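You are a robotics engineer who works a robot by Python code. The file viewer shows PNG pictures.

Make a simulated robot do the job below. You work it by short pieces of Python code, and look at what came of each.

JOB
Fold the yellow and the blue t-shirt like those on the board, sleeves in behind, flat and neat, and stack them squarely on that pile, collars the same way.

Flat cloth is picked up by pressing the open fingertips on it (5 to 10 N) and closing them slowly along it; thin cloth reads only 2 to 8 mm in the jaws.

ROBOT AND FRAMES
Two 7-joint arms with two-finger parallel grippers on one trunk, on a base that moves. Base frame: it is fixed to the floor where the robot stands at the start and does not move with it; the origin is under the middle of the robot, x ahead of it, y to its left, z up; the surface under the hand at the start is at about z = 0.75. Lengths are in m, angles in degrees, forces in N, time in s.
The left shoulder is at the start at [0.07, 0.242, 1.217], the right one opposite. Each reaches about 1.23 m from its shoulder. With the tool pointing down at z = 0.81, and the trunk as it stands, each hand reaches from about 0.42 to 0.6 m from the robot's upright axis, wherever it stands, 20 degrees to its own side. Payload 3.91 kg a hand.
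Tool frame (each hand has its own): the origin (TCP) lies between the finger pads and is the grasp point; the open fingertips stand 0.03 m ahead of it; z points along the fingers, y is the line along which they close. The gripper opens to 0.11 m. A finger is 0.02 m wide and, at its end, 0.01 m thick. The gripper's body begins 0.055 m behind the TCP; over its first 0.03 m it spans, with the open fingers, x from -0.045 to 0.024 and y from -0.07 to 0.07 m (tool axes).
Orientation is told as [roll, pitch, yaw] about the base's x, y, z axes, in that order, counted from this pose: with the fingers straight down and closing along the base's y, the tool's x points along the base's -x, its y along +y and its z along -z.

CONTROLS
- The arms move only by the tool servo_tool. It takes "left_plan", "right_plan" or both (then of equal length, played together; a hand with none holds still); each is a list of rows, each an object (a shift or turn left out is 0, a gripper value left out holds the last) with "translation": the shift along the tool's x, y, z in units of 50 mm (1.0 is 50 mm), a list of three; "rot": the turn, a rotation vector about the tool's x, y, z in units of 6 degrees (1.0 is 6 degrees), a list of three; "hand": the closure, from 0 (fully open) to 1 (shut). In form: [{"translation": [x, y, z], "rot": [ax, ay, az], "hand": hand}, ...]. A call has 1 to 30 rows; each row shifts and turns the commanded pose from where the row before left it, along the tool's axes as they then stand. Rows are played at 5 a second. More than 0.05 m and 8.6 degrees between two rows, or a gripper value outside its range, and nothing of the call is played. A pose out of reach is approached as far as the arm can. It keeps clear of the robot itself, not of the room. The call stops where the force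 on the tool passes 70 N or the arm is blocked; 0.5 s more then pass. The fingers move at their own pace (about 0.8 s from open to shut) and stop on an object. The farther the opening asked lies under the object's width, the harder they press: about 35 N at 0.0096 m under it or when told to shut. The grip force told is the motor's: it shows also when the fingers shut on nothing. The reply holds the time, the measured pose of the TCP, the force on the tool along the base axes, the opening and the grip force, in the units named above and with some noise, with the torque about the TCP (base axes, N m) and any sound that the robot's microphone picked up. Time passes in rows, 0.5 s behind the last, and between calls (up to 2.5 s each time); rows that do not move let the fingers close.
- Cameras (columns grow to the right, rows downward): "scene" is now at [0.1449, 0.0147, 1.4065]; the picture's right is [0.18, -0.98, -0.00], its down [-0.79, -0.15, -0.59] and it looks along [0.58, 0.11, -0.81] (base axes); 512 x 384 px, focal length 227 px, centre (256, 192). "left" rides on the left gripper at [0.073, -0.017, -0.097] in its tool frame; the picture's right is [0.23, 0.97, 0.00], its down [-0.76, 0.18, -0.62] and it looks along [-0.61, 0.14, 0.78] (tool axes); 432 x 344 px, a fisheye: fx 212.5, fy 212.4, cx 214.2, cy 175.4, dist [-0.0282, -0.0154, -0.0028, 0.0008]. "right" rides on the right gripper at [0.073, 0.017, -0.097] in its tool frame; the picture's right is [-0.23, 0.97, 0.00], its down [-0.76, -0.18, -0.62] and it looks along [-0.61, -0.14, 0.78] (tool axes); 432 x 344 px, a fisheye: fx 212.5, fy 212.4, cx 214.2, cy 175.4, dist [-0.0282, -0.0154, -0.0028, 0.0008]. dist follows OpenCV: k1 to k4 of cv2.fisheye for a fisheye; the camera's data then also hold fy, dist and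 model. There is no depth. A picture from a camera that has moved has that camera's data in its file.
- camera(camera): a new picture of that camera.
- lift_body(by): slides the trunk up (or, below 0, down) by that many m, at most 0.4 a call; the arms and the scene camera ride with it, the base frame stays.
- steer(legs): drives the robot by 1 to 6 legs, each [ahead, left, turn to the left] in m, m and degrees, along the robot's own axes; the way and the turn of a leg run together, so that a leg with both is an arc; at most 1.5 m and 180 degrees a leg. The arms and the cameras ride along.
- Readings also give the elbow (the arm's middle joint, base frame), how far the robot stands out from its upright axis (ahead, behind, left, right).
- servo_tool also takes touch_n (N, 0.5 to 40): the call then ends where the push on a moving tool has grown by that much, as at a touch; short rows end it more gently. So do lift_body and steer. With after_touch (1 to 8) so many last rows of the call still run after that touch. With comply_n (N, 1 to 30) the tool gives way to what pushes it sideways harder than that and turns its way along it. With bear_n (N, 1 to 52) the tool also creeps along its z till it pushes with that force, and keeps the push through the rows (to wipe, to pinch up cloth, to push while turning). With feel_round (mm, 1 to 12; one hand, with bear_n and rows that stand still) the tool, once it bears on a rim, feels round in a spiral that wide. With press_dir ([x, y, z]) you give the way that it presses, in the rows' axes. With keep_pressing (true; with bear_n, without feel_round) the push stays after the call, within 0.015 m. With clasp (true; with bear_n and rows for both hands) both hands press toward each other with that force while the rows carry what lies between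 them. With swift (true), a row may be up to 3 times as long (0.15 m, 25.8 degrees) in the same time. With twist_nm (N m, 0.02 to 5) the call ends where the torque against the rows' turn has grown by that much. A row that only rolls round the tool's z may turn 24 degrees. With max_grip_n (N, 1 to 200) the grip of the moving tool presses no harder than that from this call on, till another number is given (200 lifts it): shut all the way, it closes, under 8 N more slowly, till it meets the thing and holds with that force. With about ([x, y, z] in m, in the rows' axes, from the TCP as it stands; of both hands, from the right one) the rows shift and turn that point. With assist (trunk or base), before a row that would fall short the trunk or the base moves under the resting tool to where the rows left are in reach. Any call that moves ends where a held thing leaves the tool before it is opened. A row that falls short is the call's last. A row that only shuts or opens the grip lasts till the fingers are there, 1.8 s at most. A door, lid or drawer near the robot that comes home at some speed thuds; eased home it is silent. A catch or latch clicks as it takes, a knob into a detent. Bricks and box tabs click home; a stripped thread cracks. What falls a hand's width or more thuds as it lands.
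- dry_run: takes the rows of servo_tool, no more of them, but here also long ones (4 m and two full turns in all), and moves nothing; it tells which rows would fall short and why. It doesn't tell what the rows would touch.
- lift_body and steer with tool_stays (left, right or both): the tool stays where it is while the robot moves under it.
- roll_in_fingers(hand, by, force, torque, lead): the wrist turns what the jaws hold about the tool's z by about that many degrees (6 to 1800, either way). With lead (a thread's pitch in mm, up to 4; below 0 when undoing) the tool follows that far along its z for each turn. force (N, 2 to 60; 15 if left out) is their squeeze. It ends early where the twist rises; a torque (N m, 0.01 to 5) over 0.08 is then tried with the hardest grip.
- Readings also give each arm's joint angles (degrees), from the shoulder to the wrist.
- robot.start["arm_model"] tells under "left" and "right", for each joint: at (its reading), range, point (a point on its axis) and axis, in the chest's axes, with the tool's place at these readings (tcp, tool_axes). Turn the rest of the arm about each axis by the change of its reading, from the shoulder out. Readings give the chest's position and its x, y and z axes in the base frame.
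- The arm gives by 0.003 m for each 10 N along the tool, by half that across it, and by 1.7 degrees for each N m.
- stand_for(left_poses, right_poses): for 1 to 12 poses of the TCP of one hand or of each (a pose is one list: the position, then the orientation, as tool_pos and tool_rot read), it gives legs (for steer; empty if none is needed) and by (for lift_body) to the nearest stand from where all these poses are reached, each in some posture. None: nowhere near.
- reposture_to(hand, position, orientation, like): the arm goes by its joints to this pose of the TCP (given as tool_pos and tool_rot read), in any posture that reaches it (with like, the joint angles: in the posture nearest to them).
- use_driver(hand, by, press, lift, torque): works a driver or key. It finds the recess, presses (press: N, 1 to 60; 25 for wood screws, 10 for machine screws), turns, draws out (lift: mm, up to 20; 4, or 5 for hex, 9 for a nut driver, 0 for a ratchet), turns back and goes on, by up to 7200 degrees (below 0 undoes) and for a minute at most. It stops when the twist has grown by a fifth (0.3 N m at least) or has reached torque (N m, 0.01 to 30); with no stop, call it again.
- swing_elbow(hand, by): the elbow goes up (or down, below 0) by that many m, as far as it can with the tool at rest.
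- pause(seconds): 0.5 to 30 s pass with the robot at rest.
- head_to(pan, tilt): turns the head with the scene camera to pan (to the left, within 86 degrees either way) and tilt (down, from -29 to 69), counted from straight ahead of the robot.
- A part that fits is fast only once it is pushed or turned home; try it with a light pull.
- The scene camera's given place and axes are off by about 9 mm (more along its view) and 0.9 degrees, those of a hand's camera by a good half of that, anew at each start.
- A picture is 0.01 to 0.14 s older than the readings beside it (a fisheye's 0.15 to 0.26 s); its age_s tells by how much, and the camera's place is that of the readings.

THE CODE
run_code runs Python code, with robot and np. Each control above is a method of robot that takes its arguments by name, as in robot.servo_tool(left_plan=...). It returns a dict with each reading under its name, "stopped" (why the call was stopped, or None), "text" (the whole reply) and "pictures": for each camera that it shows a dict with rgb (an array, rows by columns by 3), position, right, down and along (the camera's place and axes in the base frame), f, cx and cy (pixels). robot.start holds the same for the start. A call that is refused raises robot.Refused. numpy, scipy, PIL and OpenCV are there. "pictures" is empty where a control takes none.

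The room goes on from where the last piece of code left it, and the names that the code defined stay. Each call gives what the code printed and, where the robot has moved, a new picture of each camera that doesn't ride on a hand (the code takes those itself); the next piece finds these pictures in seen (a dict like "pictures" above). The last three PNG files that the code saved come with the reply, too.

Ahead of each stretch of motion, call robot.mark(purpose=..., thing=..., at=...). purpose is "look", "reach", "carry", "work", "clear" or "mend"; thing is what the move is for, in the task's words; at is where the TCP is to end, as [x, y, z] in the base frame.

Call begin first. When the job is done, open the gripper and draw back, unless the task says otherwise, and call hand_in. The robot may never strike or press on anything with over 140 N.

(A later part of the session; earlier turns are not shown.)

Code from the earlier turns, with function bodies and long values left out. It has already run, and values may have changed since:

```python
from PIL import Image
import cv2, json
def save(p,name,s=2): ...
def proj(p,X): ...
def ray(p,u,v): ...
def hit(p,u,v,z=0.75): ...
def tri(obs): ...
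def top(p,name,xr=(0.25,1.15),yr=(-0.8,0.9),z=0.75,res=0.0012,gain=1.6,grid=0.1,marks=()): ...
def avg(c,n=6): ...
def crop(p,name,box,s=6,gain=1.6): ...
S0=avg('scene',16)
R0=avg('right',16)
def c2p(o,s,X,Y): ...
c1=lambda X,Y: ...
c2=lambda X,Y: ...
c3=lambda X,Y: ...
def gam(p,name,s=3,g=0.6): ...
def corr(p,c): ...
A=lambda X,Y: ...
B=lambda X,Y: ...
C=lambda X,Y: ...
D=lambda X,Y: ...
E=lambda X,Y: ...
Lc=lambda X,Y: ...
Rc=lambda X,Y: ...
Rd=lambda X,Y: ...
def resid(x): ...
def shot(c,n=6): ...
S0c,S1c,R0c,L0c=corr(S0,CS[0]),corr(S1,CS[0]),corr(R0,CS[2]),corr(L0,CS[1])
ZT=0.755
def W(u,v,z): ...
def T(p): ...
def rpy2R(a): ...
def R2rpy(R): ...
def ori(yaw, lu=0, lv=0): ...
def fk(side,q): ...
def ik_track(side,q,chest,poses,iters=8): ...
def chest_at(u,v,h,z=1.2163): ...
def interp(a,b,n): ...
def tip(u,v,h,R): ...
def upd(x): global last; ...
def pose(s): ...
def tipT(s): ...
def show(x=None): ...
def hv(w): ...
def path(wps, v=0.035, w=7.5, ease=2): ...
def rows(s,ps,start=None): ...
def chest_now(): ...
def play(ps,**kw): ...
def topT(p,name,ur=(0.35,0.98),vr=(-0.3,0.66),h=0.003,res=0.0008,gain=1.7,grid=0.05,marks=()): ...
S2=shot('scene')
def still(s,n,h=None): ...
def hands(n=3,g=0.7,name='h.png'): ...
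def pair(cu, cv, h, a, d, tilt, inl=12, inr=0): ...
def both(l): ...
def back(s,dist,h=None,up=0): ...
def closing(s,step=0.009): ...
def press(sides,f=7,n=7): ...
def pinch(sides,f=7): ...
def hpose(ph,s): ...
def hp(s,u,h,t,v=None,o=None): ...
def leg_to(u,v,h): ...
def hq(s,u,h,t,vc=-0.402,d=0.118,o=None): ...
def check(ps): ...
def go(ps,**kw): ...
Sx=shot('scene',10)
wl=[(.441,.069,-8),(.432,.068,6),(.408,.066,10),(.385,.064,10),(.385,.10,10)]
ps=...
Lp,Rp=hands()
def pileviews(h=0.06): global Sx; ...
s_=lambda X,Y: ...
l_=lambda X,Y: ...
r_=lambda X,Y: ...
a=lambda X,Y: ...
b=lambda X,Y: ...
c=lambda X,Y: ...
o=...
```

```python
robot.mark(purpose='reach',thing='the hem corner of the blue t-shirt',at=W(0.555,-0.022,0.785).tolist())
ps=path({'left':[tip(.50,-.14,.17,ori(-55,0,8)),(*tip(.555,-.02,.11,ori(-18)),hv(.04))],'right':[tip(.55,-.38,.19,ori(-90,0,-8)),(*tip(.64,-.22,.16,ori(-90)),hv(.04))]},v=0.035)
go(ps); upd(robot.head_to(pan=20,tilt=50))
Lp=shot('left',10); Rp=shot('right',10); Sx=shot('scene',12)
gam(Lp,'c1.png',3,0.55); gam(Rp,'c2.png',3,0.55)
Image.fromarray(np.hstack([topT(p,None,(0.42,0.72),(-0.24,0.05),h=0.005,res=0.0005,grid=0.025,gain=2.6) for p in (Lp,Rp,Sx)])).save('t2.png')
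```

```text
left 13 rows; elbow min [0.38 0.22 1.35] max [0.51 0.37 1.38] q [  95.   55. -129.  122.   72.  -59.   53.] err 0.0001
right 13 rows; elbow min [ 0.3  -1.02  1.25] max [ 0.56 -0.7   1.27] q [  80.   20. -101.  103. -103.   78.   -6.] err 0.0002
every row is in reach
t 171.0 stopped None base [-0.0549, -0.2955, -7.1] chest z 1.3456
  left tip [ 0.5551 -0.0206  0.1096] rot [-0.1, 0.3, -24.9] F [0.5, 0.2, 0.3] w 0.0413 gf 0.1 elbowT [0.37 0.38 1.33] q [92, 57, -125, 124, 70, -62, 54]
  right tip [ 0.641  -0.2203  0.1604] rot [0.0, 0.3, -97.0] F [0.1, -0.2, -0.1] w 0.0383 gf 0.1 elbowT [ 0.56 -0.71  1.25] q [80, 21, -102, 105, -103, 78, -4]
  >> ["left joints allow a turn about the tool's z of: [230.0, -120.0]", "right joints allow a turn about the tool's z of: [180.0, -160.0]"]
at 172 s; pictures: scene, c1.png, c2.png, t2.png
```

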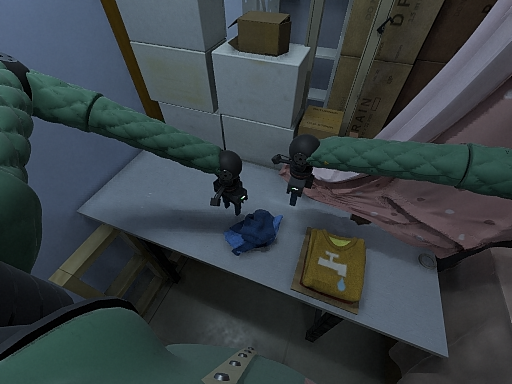

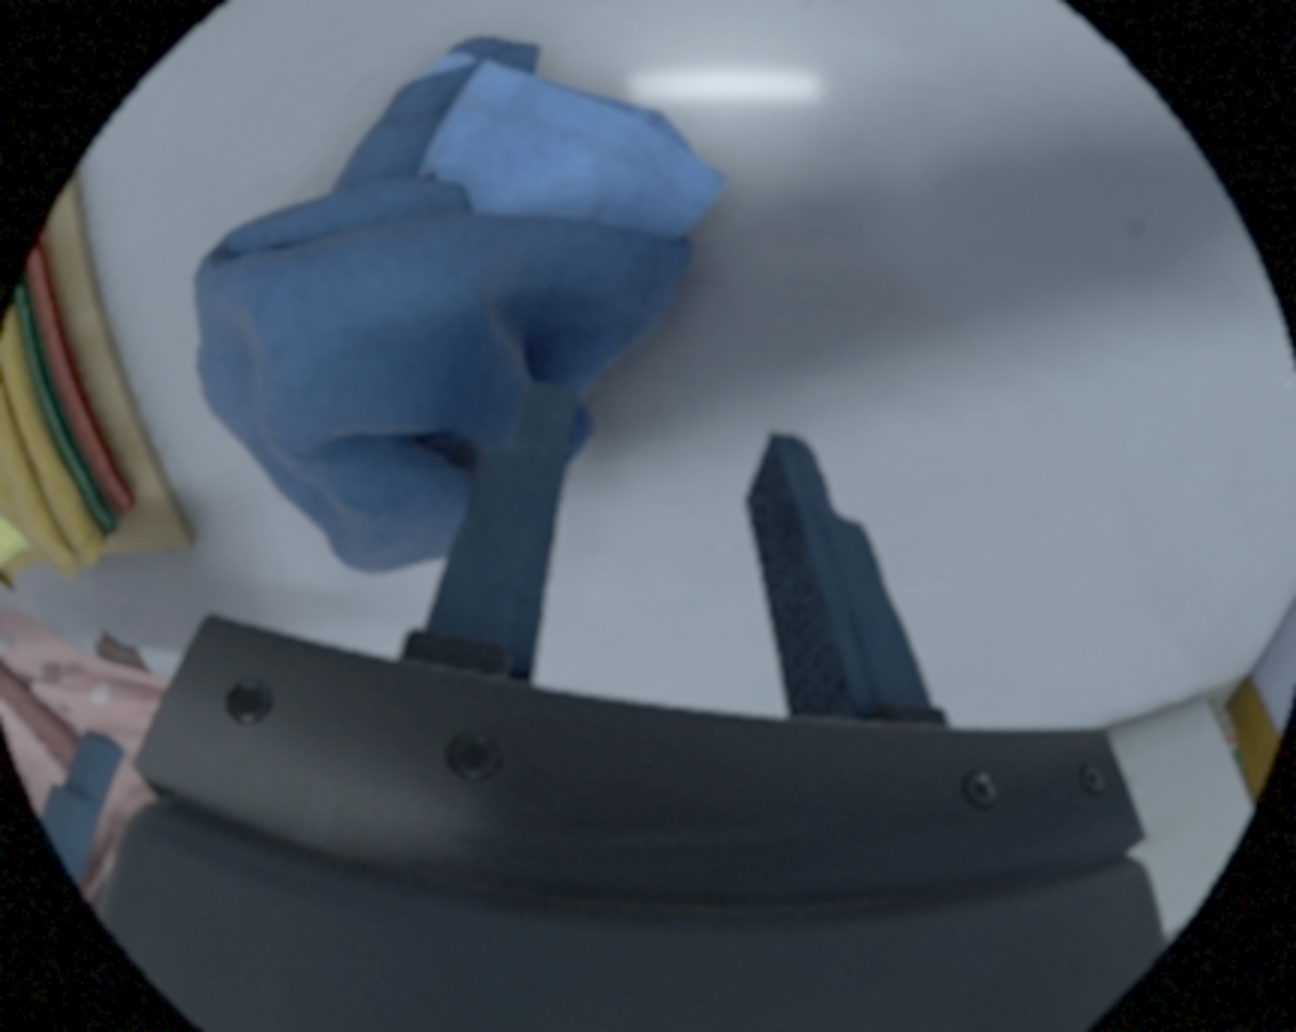

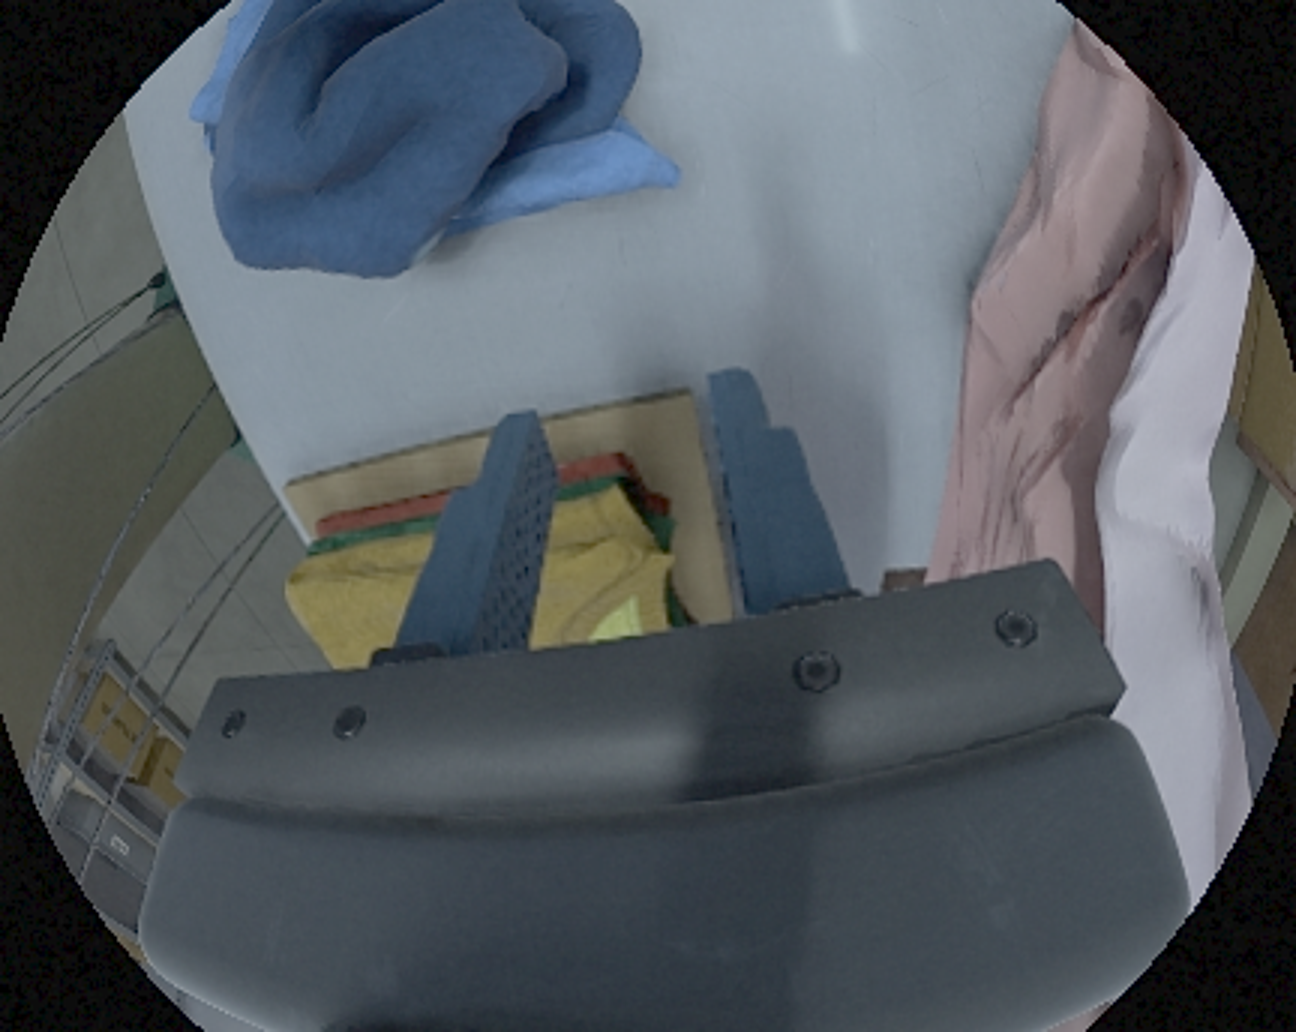

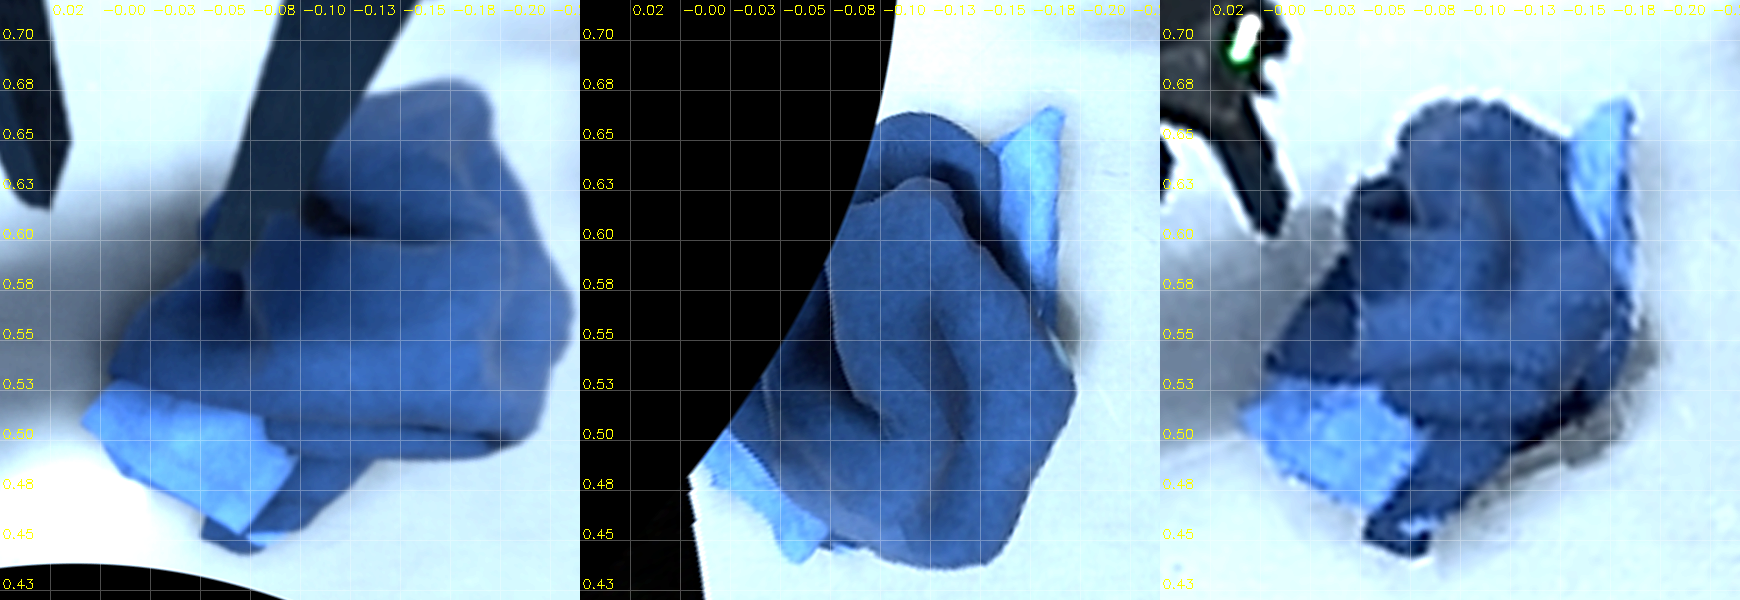

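```python
def enh(p,name,box,s=8):
    im=np.asarray(p['rgb']).astype(np.float32)[box[1]:box[3],box[0]:box[2]]
    im=cv2.resize(im,None,fx=s,fy=s,interpolation=cv2.INTER_CUBIC)
    bl=cv2.GaussianBlur(im,(0,0),3*s); im=np.clip((im+1.2*(im-bl))*2.0,0,255)
    Image.fromarray(im.astype(np.uint8)).save(name)
Lp=shot('left',20); Rp=shot('right',20)
enh(Lp,'c1.png',(60,5,250,195),6); enh(Rp,'c2.png',(60,0,240,100),8)
```

```text
at 172 s; pictures: c1.png, c2.png
```

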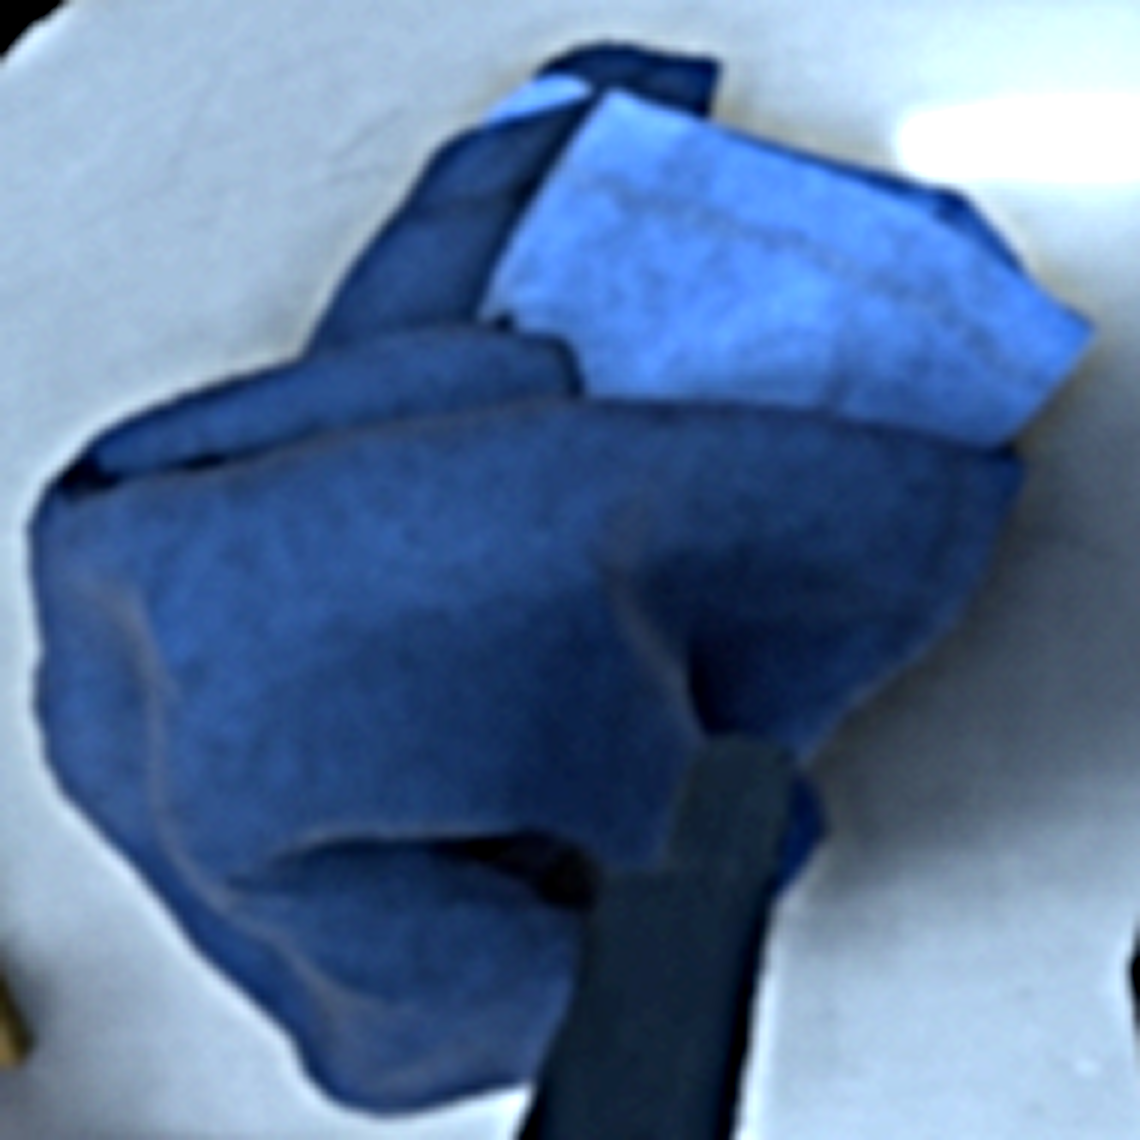

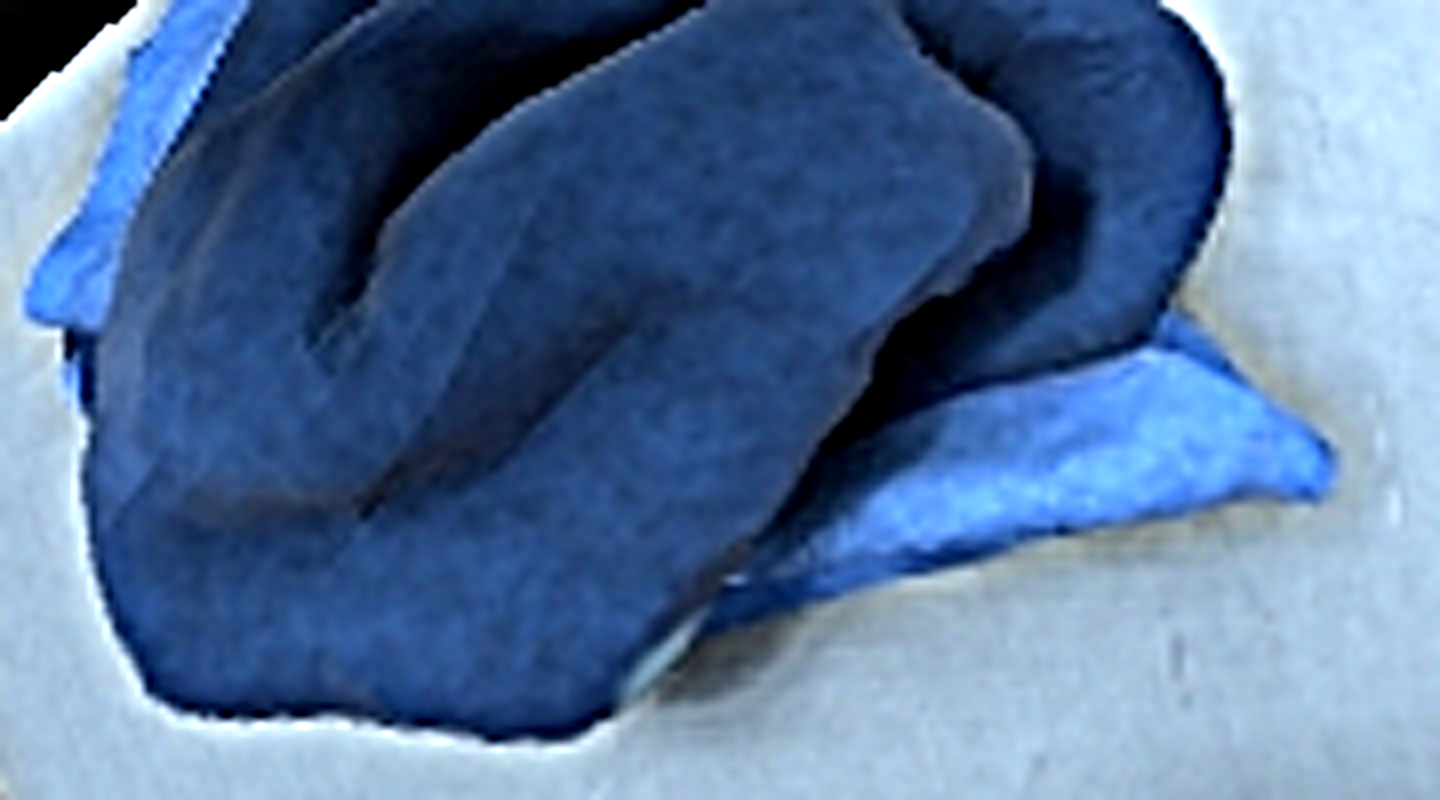

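```python
from scipy.interpolate import interp1d
def curve(pl,n=200):
    pl=np.array(pl,float); s=np.r_[0,np.cumsum(np.linalg.norm(np.diff(pl,axis=0),axis=1))]; return interp1d(s,pl,axis=0)(np.linspace(0,s[-1],n))
def match(pA,uvA,views):
    best=None
    for h in np.arange(-0.004,0.09,0.001):
        X=hit(pA,*uvA,ZT+h); e=[np.min(np.linalg.norm(c-proj(p,X),axis=1))*np.linalg.norm(X-p['position'])/p['f']*1000 for p,c in views]
        if best is None or sum(np.square(e))<best[0]: best=(sum(np.square(e)),T(X)-[0,0,ZT],np.round(e,1))
    return best[1].round(3),best[2]
Lf=lambda X,Y:c2p((60,5),6,X,Y)
cv_=lambda o,s,l:curve([c2p(o,s,*x) for x in l])
seamV=[(S2,cv_((265,245),10,[(183,262),(240,330),(300,385),(335,405),(400,430),(480,490)])),(S0c,cv_((290,190),10,[(157,348),(220,378),(290,400),(380,418),(480,425),(600,445)])),(R0c,cv_((120,0),8,[(990,130),(900,97),(800,60),(720,32),(645,12),(560,5)]))]
for x in [(1025,460),(960,445),(900,430),(840,417),(780,410),(700,404),(600,400),(500,408)]: print('seam',*match(Lp,Lf(*x),seamV))
cuffV=[(S2,cv_((265,245),10,[(92,292),(105,390),(150,470),(185,530),(195,570)])),(S0c,cv_((290,190),10,[(90,405),(135,465),(220,525),(290,565),(315,597)]))]
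for x in [(1092,325),(1030,280),(950,220),(850,170),(730,125),(610,88)]: print('cuff',*match(Lp,Lf(*x),cuffV))
hemV=[(R0c,cv_((120,0),8,[(990,130),(965,200),(935,275),(870,330),(800,385)])),(S0c,cv_((290,190),10,[(157,345),(215,285),(290,250),(370,220)]))]
for x in [(1025,465),(990,560),(955,625),(880,690),(810,750)]: print('hem',*match(Lp,Lf(*x),hemV))
for n,o in [('pit',[(Lp,*Lf(482,315)),a(365,525),b(430,512)]),('notch',[(Lp,*Lf(578,365)),a(320,445),b(380,450)])]:
    X,e=tri(o); print(n,(T(X)-[0,0,ZT]).round(3),e)
```

```text
seam [ 0.533 -0.004  0.007] [2.3 3.1 3.4]
seam [ 0.528 -0.015  0.012] [0.6 1.5 1.8]
seam [ 0.524 -0.025  0.016] [1.  1.4 2. ]
seam [ 0.52  -0.035  0.022] [0.7 1.8 2.4]
seam [ 0.516 -0.044  0.028] [0.6 1.4 2. ]
seam [ 0.512 -0.055  0.036] [0.2 1.5 1.3]
seam [ 0.507 -0.068  0.047] [0.5 1.2 1.4]
seam [ 0.504 -0.079  0.059] [0.9 0.4 2.3]
cuff [0.508 0.01  0.006] [0.3 0.3]
cuff [ 0.499 -0.001  0.005] [1.3 0.4]
cuff [ 0.487 -0.014  0.011] [2.6 0.6]
cuff [ 0.476 -0.029  0.019] [1.2 0.7]
cuff [ 0.466 -0.046  0.028] [0.7 0.6]
cuff [ 0.456 -0.064  0.029] [0.7 0.2]
hem [ 0.533 -0.004  0.01 ] [3.6 2.1]
hem [ 0.552 -0.011  0.008] [2.9 2.5]
hem [ 0.566 -0.019  0.003] [1.4 1.1]
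hem [ 0.578 -0.034  0.005] [0.8 1.2]
hem [ 0.587 -0.049  0.01 ] [1.7 2.1]
pit [ 0.492 -0.092  0.029] [array([-1.4,  2. ]), array([-0.7, -0. ]), array([-0.1,  0.2])]
notch [ 0.502 -0.073  0.038] [array([-0.6, -0.1]), array([ 0.3, -0.5]), array([-0.3,  0.4])]
at 172 s; pictures: none, as the robot has not moved
```

```python
robot.mark(purpose='reach',thing='the hem corner of the blue t-shirt',at=W(0.549,-0.025,0.785).tolist())
ps=path({'left':[tip(.51,.11,.14,ori(-70)),tip(.47,.16,.14,ori(-115)),tip(.47,.16,.135,ori(-120))],'right':[tip(.60,-.13,.15,ori(-60)),(*tip(.552,-.028,.09,ori(-28)),hv(.034)),tip(.549,-.025,.04,ori(-25))]},v=[0.035,0.03,0.02])
go(ps)
Rp=shot('right',10); gam(Rp,'c2.png',3,0.55)
topT(Rp,'t2.png',(0.47,0.63),(-0.12,0.05),h=0.005,res=0.0002,grid=0.02,gain=2.6,marks=[(.549+k*.42,-.025+k*.91) for k in (-.017,.017)])
```

```text
left 18 rows; elbow min [0.16 0.38 1.33] max [0.37 0.48 1.35] q [ 104.   81. -137.  128.   70.  -63.  -70.] err 0.0002
right 18 rows; elbow min [ 0.56 -0.7   1.19] max [ 0.58 -0.49  1.25] q [  74.   -1. -110.   90. -106.   71.  -58.] err 0.0002
every row is in reach
t 176.2 stopped None base [-0.055, -0.2955, -7.1] chest z 1.345
  left tip [0.47   0.1603 0.1346] rot [0.1, 0.1, -127.0] F [0.1, 0.2, 0.0] w 0.0413 gf 0.1 elbowT [0.14 0.48 1.33] q [92, 84, -123, 129, 69, -66, -70]
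  right tip [ 0.5482 -0.0257  0.0393] rot [-0.3, -0.3, -32.0] F [0.5, -0.3, 0.2] w 0.0353 gf 0.1 elbowT [ 0.57 -0.5   1.19] q [75, -1, -110, 91, -107, 71, -57]
  >> ["left joints allow a turn about the tool's z of: [100.0, -240.0]", "right joints allow a turn about the tool's z of: [260.0, -110.0]"]
at 176 s; pictures: scene, c2.png, t2.png
```

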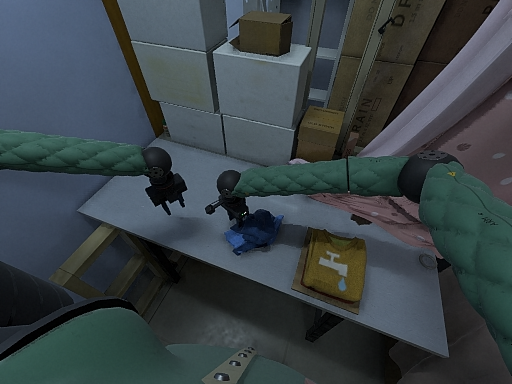

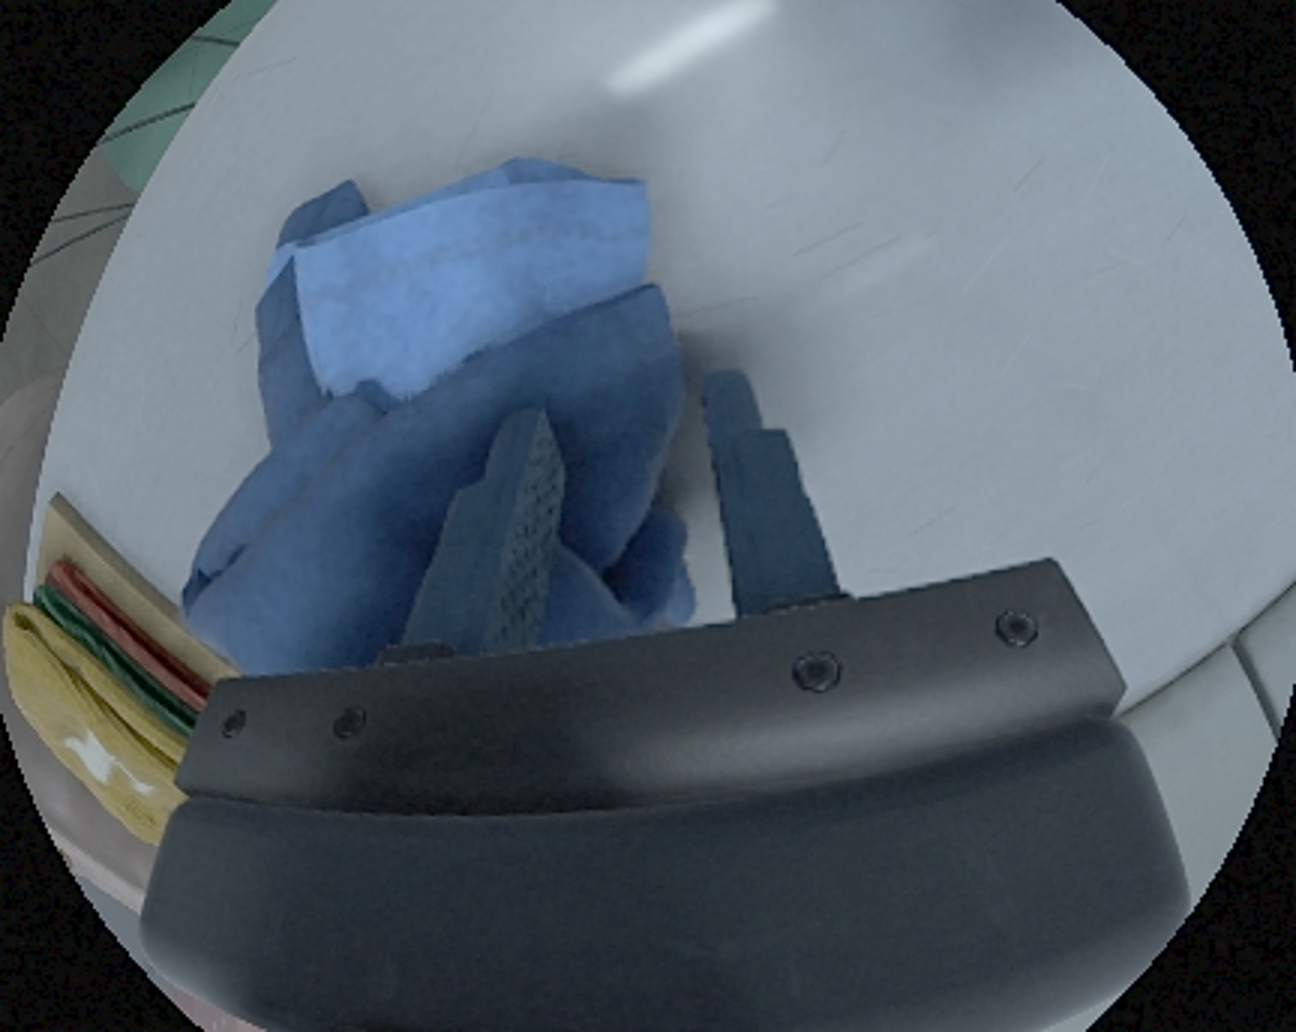

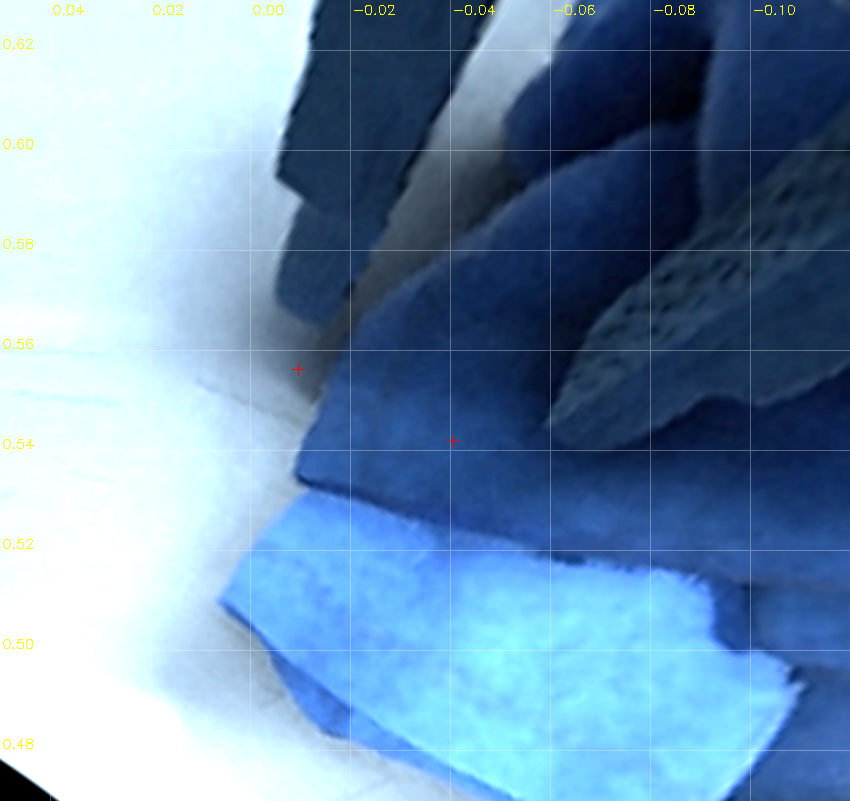

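```python
play(path({'right':[tip(.5495,-.0265,.005,ori(-25))]},v=0.015,ease=1))
press(['right'],f=6.5)
robot.mark(purpose='work',thing='pinch the hem of the blue t-shirt and draw it off the heap',at=W(.65,-.15,.95).tolist())
pinch(['right'],f=6.5)
Rp=shot('right',5); gam(Rp,'c1.png',2,0.55)
go(path({'right':[tip(.555,-.035,.05,ori(-25))]},v=0.02,ease=1))
Rp=shot('right',5); gam(Rp,'c2.png',2,0.55)
Sx=shot('scene',10); crop(Sx,'c3.png',(200,180,310,270),9,2.6)
```

```text
t 179.0 stopped None base [-0.0549, -0.2955, -7.1] chest z 1.345
  left tip [0.47   0.1603 0.1346] rot [0.1, 0.1, -127.0] F [0.1, 0.2, 0.1] w 0.0413 gf 0.0 elbowT [0.14 0.48 1.33] q [92, 84, -123, 129, 69, -66, -70]
  right tip [ 0.5505 -0.0267  0.0032] rot [-0.2, 0.0, -32.1] F [-1.3, 0.3, 6.8] w 0.0356 gf 0.6 elbowT [ 0.56 -0.5   1.17] q [72, -2, -112, 88, -108, 70, -58]
  >> ["right joints allow a turn about the tool's z of: [260.0, -110.0]"]
t 181.2 stopped None base [-0.0549, -0.2955, -7.1] chest z 1.345
  left tip [0.47   0.1603 0.1347] rot [0.1, 0.1, -127.0] F [0.1, 0.2, 0.0] w 0.0413 gf 0.1 elbowT [0.14 0.48 1.33] q [92, 84, -123, 129, 69, -66, -70]
  right tip [ 0.5507 -0.0264  0.0029] rot [0.0, 0.2, -32.3] F [0.0, -1.1, 6.4] w 0.0036 gf 28.3 elbowT [ 0.56 -0.5   1.17] q [72, -1, -111, 88, -109, 69, -58]
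  >> ["right joints allow a turn about the tool's z of: [260.0, -110.0]"]
right 4 rows; elbow min [ 0.56 -0.51  1.17] max [ 0.57 -0.49  1.2 ] q [  75.    0. -110.   91. -106.   71.  -59.] err 0.0002
every row is in reach
t 182.4 stopped None base [-0.055, -0.2955, -7.1] chest z 1.3449
  left tip [0.4701 0.1604 0.1347] rot [0.1, 0.1, -127.0] F [0.0, 0.2, -0.2] w 0.0413 gf 0.1 elbowT [0.14 0.48 1.33] q [92, 84, -123, 129, 69, -66, -70]
  right tip [ 0.5543 -0.0356  0.0481] rot [0.0, 0.2, -31.7] F [0.4, -0.1, -0.1] w 0.0036 gf 28.6 elbowT [ 0.57 -0.51  1.2 ] q [75, 0, -110, 92, -107, 71, -58]
  >> ["right joints allow a turn about the tool's z of: [270.0, -110.0]"]
at 183 s; pictures: scene, c1.png, c2.png, c3.png
```

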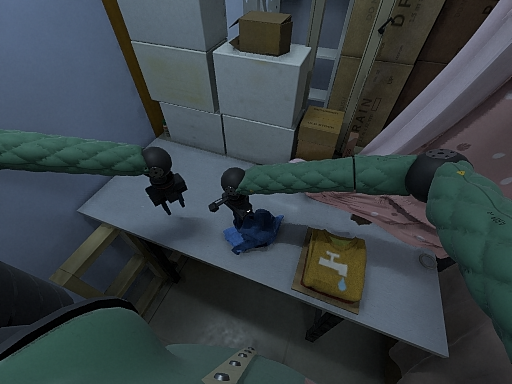

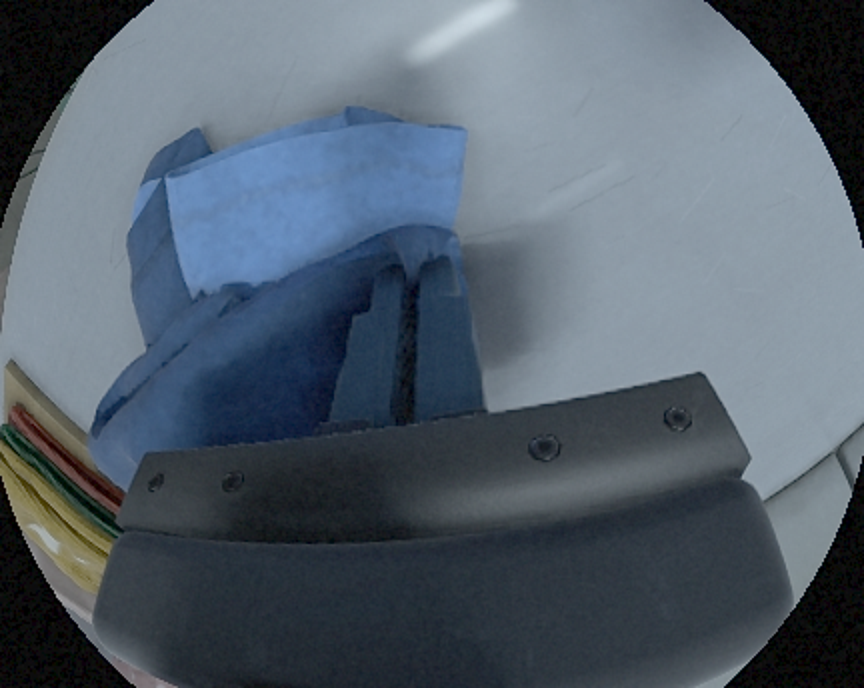

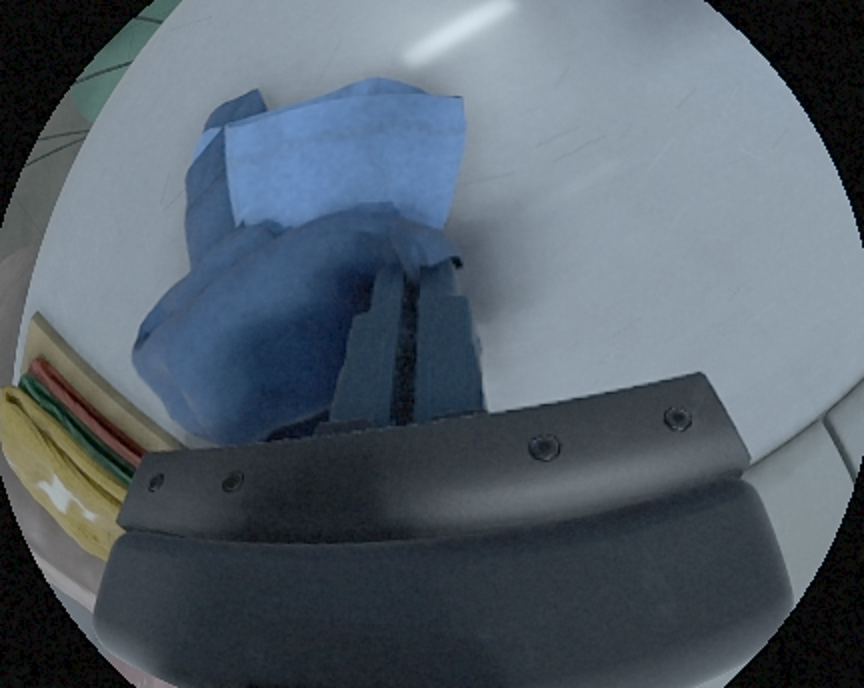

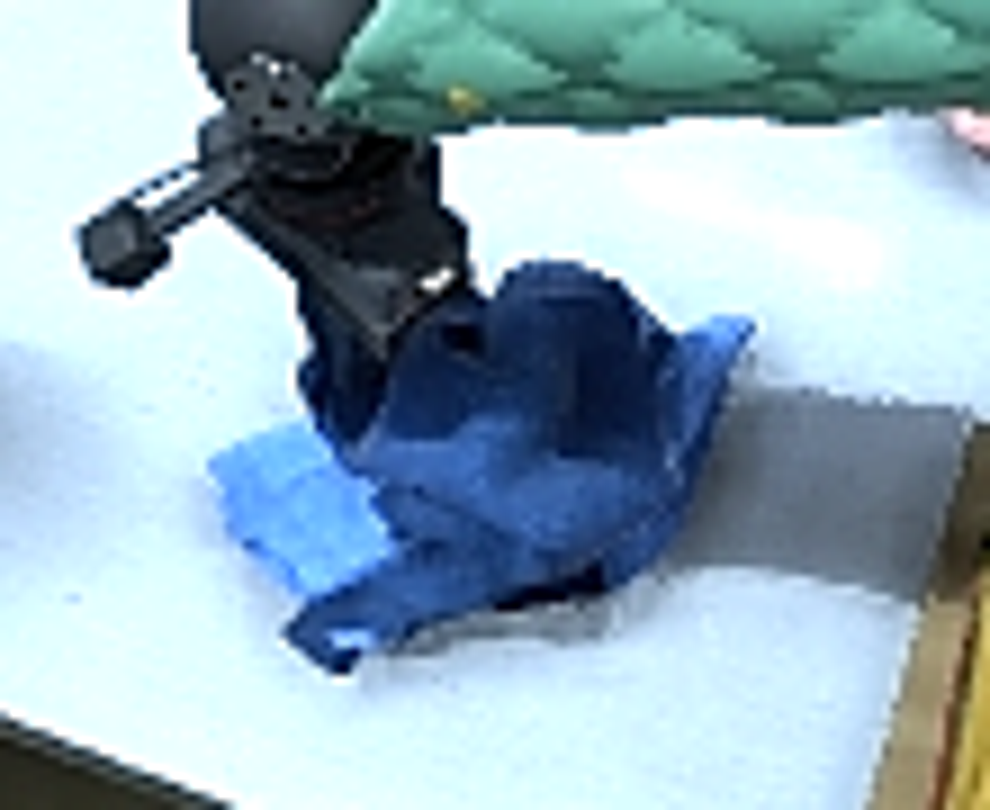

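```python
robot.mark(purpose='reach',thing='the sleeve of the blue t-shirt, hem held aside',at=W(0.505,0.0,0.785).tolist())
ps=path({'right':[tip(.585,-.075,.14,ori(-40)),tip(.665,-.125,.185,ori(-70,0,-15))],'left':[tip(.475,.13,.125,ori(-124)),(*tip(.495,.02,.08,ori(-126)),hv(.036))]},v=0.022)
go(ps); Lp,Rp=hands(5,0.55)
Sx=shot('scene',10); crop(Sx,'c3.png',(200,160,320,270),8,2.6)
topT(Lp,'t2.png',(0.42,0.62),(-0.14,0.06),h=0.005,res=0.00025,grid=0.02,gain=2.6)
```

```text
right 13 rows; elbow min [ 0.56 -0.67  1.2 ] max [ 0.58 -0.51  1.25] q [  78.   18.  -96.   98. -101.   67.  -29.] err 0.0002
left 13 rows; elbow min [0.15 0.42 1.3 ] max [0.32 0.48 1.32] q [  85.   63. -123.  126.   64.  -63.  -56.] err 0.0002
every row is in reach
t 187.1 stopped None base [-0.0549, -0.2955, -7.1] chest z 1.3443
  left tip [0.4949 0.0204 0.0802] rot [0.1, 0.0, -133.0] F [0.1, 0.1, 0.0] w 0.035 gf 0.0 elbowT [0.31 0.42 1.3 ] q [86, 65, -123, 128, 63, -63, -55]
  right tip [ 0.6645 -0.1246  0.1857] rot [5.6, 13.7, -76.3] F [0.5, -0.1, 0.0] w 0.0036 gf 28.6 elbowT [ 0.56 -0.67  1.23] q [78, 18, -96, 100, -102, 68, -26]
  >> ["left joints allow a turn about the tool's z of: [120.0, -230.0]", "right joints allow a turn about the tool's z of: [230.0, -140.0]"]
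at 189 s; pictures: scene, h.png, c3.png, t2.png
```

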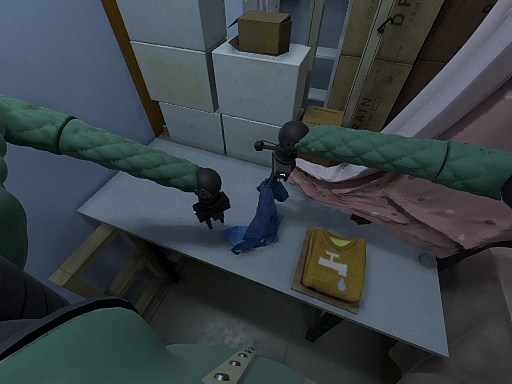

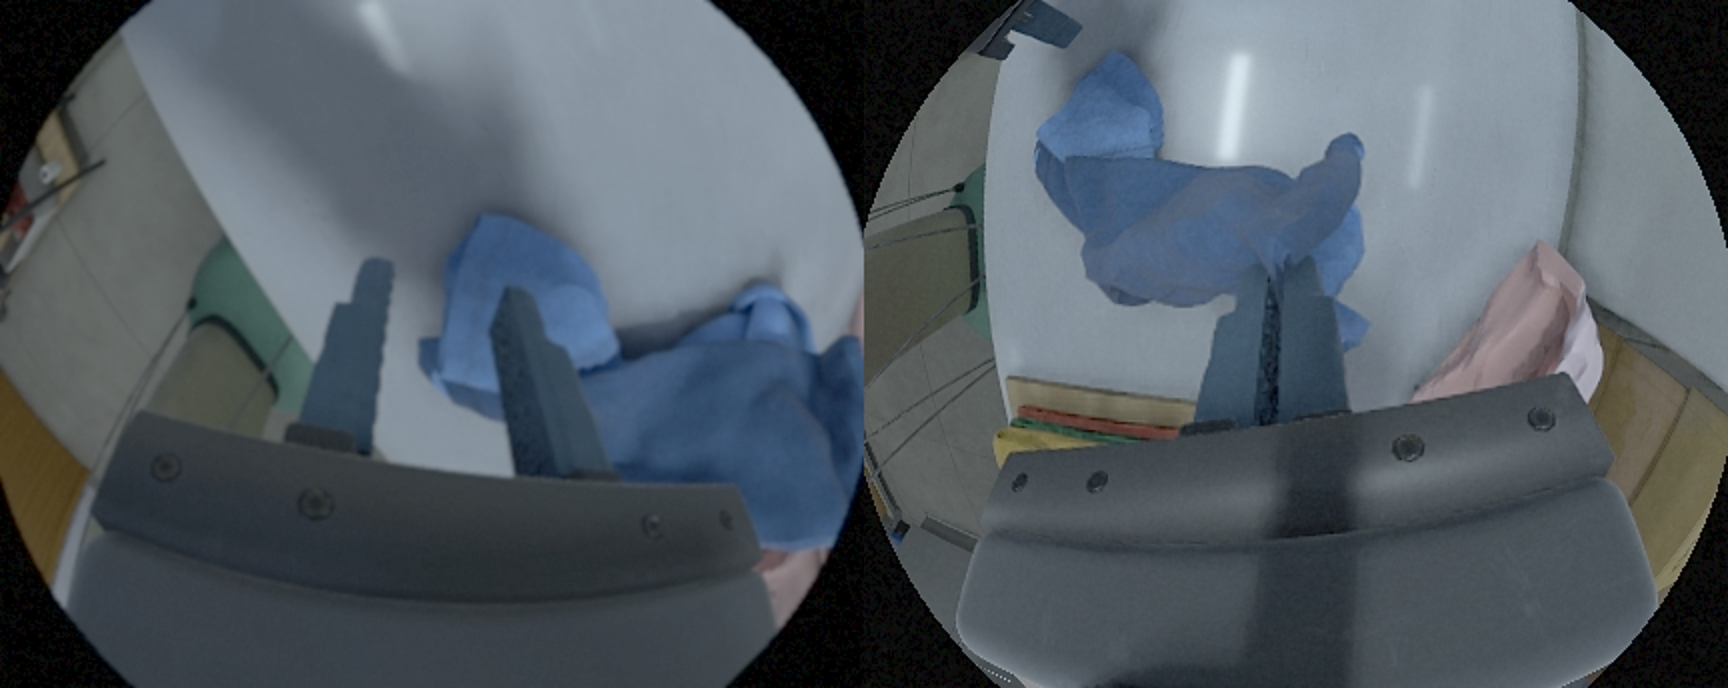

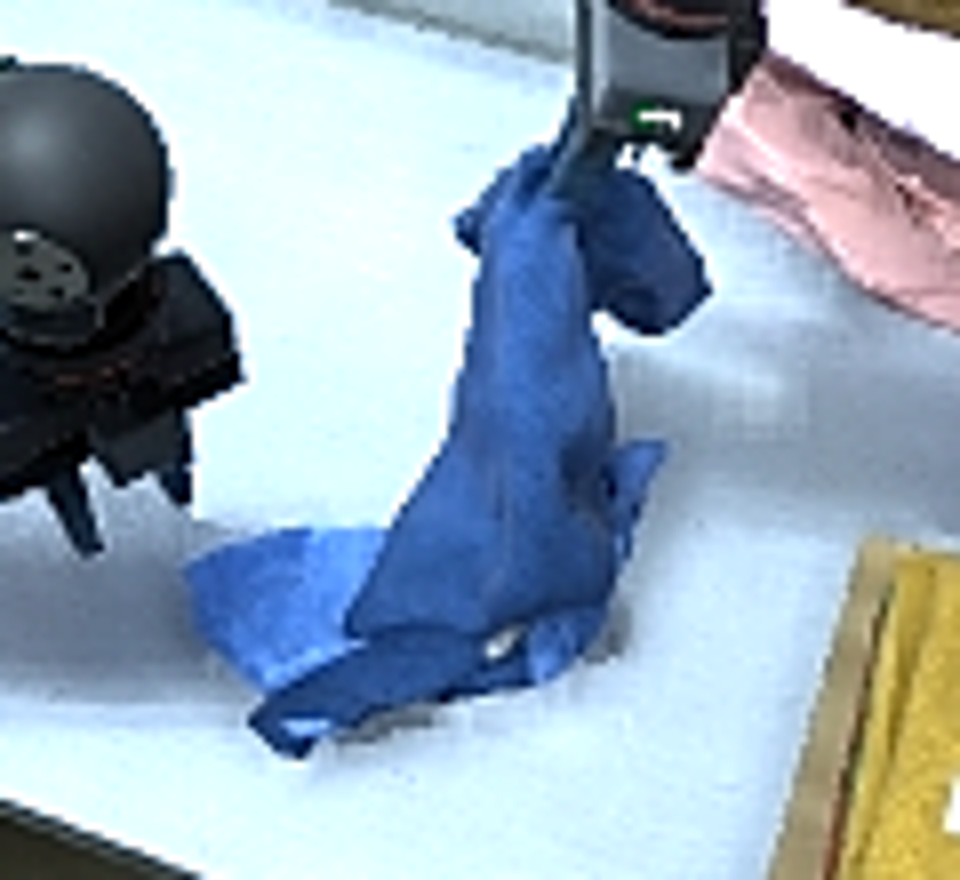

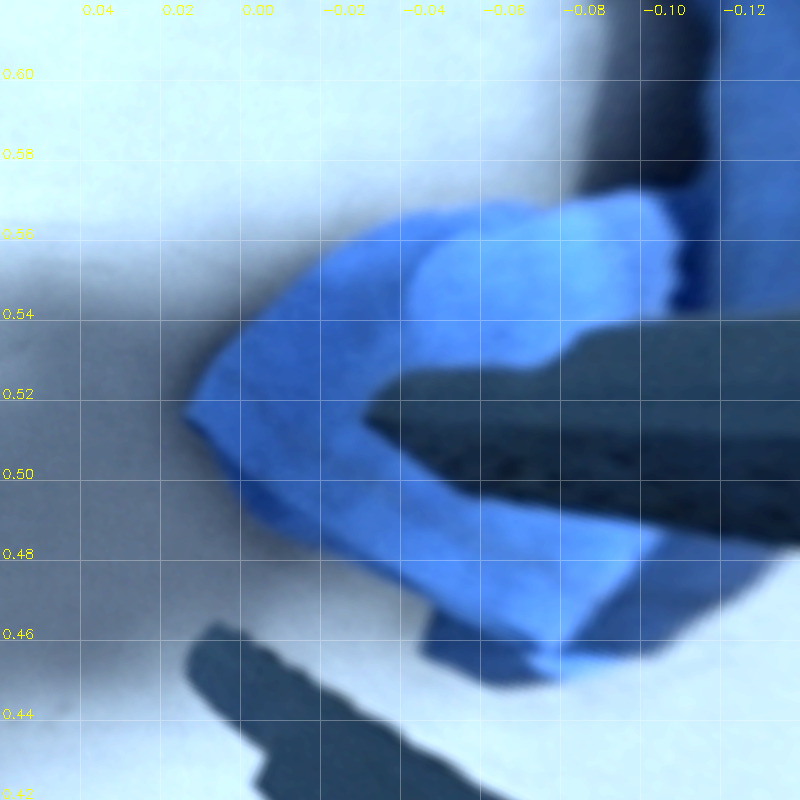

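```python
play(path({'left':[tip(.511,-.004,.035,ori(-128)),tip(.513,-.008,.005,ori(-128))]},v=0.018,ease=1))
press(['left'])
robot.mark(purpose='work',thing='pinch the sleeve of the blue t-shirt',at=pose('left')[0].tolist())
pinch(['left']); Lp,Rp=hands(5,0.55)
```

```text
t 194.6 stopped None base [-0.055, -0.2955, -7.1] chest z 1.3454
  left tip [ 0.5126 -0.0083 -0.0028] rot [0.2, -0.2, -134.8] F [0.9, 1.3, 7.4] w 0.035 gf 0.0 elbowT [0.36 0.38 1.26] q [78, 57, -124, 120, 58, -57, -53]
  right tip [ 0.664  -0.1242  0.1853] rot [5.6, 13.7, -76.3] F [0.5, -0.2, 0.0] w 0.0036 gf 28.0 elbowT [ 0.56 -0.67  1.23] q [78, 17, -96, 100, -102, 68, -26]
  >> ["left joints allow a turn about the tool's z of: [120.0, -240.0]"]
t 200.8 stopped None base [-0.0549, -0.2955, -7.1] chest z 1.3454
  left tip [ 0.5136 -0.0085 -0.0027] rot [0.2, 0.2, -135.0] F [1.2, 0.6, 6.9] w 0.0063 gf 5.1 elbowT [0.36 0.38 1.26] q [78, 57, -124, 120, 58, -58, -53]
  right tip [ 0.664  -0.1243  0.1855] rot [5.6, 13.7, -76.3] F [0.2, 0.1, 0.1] w 0.0036 gf 29.0 elbowT [ 0.56 -0.67  1.23] q [78, 17, -96, 100, -102, 68, -26]
  >> ["left joints allow a turn about the tool's z of: [120.0, -240.0]"]
at 201 s; pictures: scene, h.png
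```

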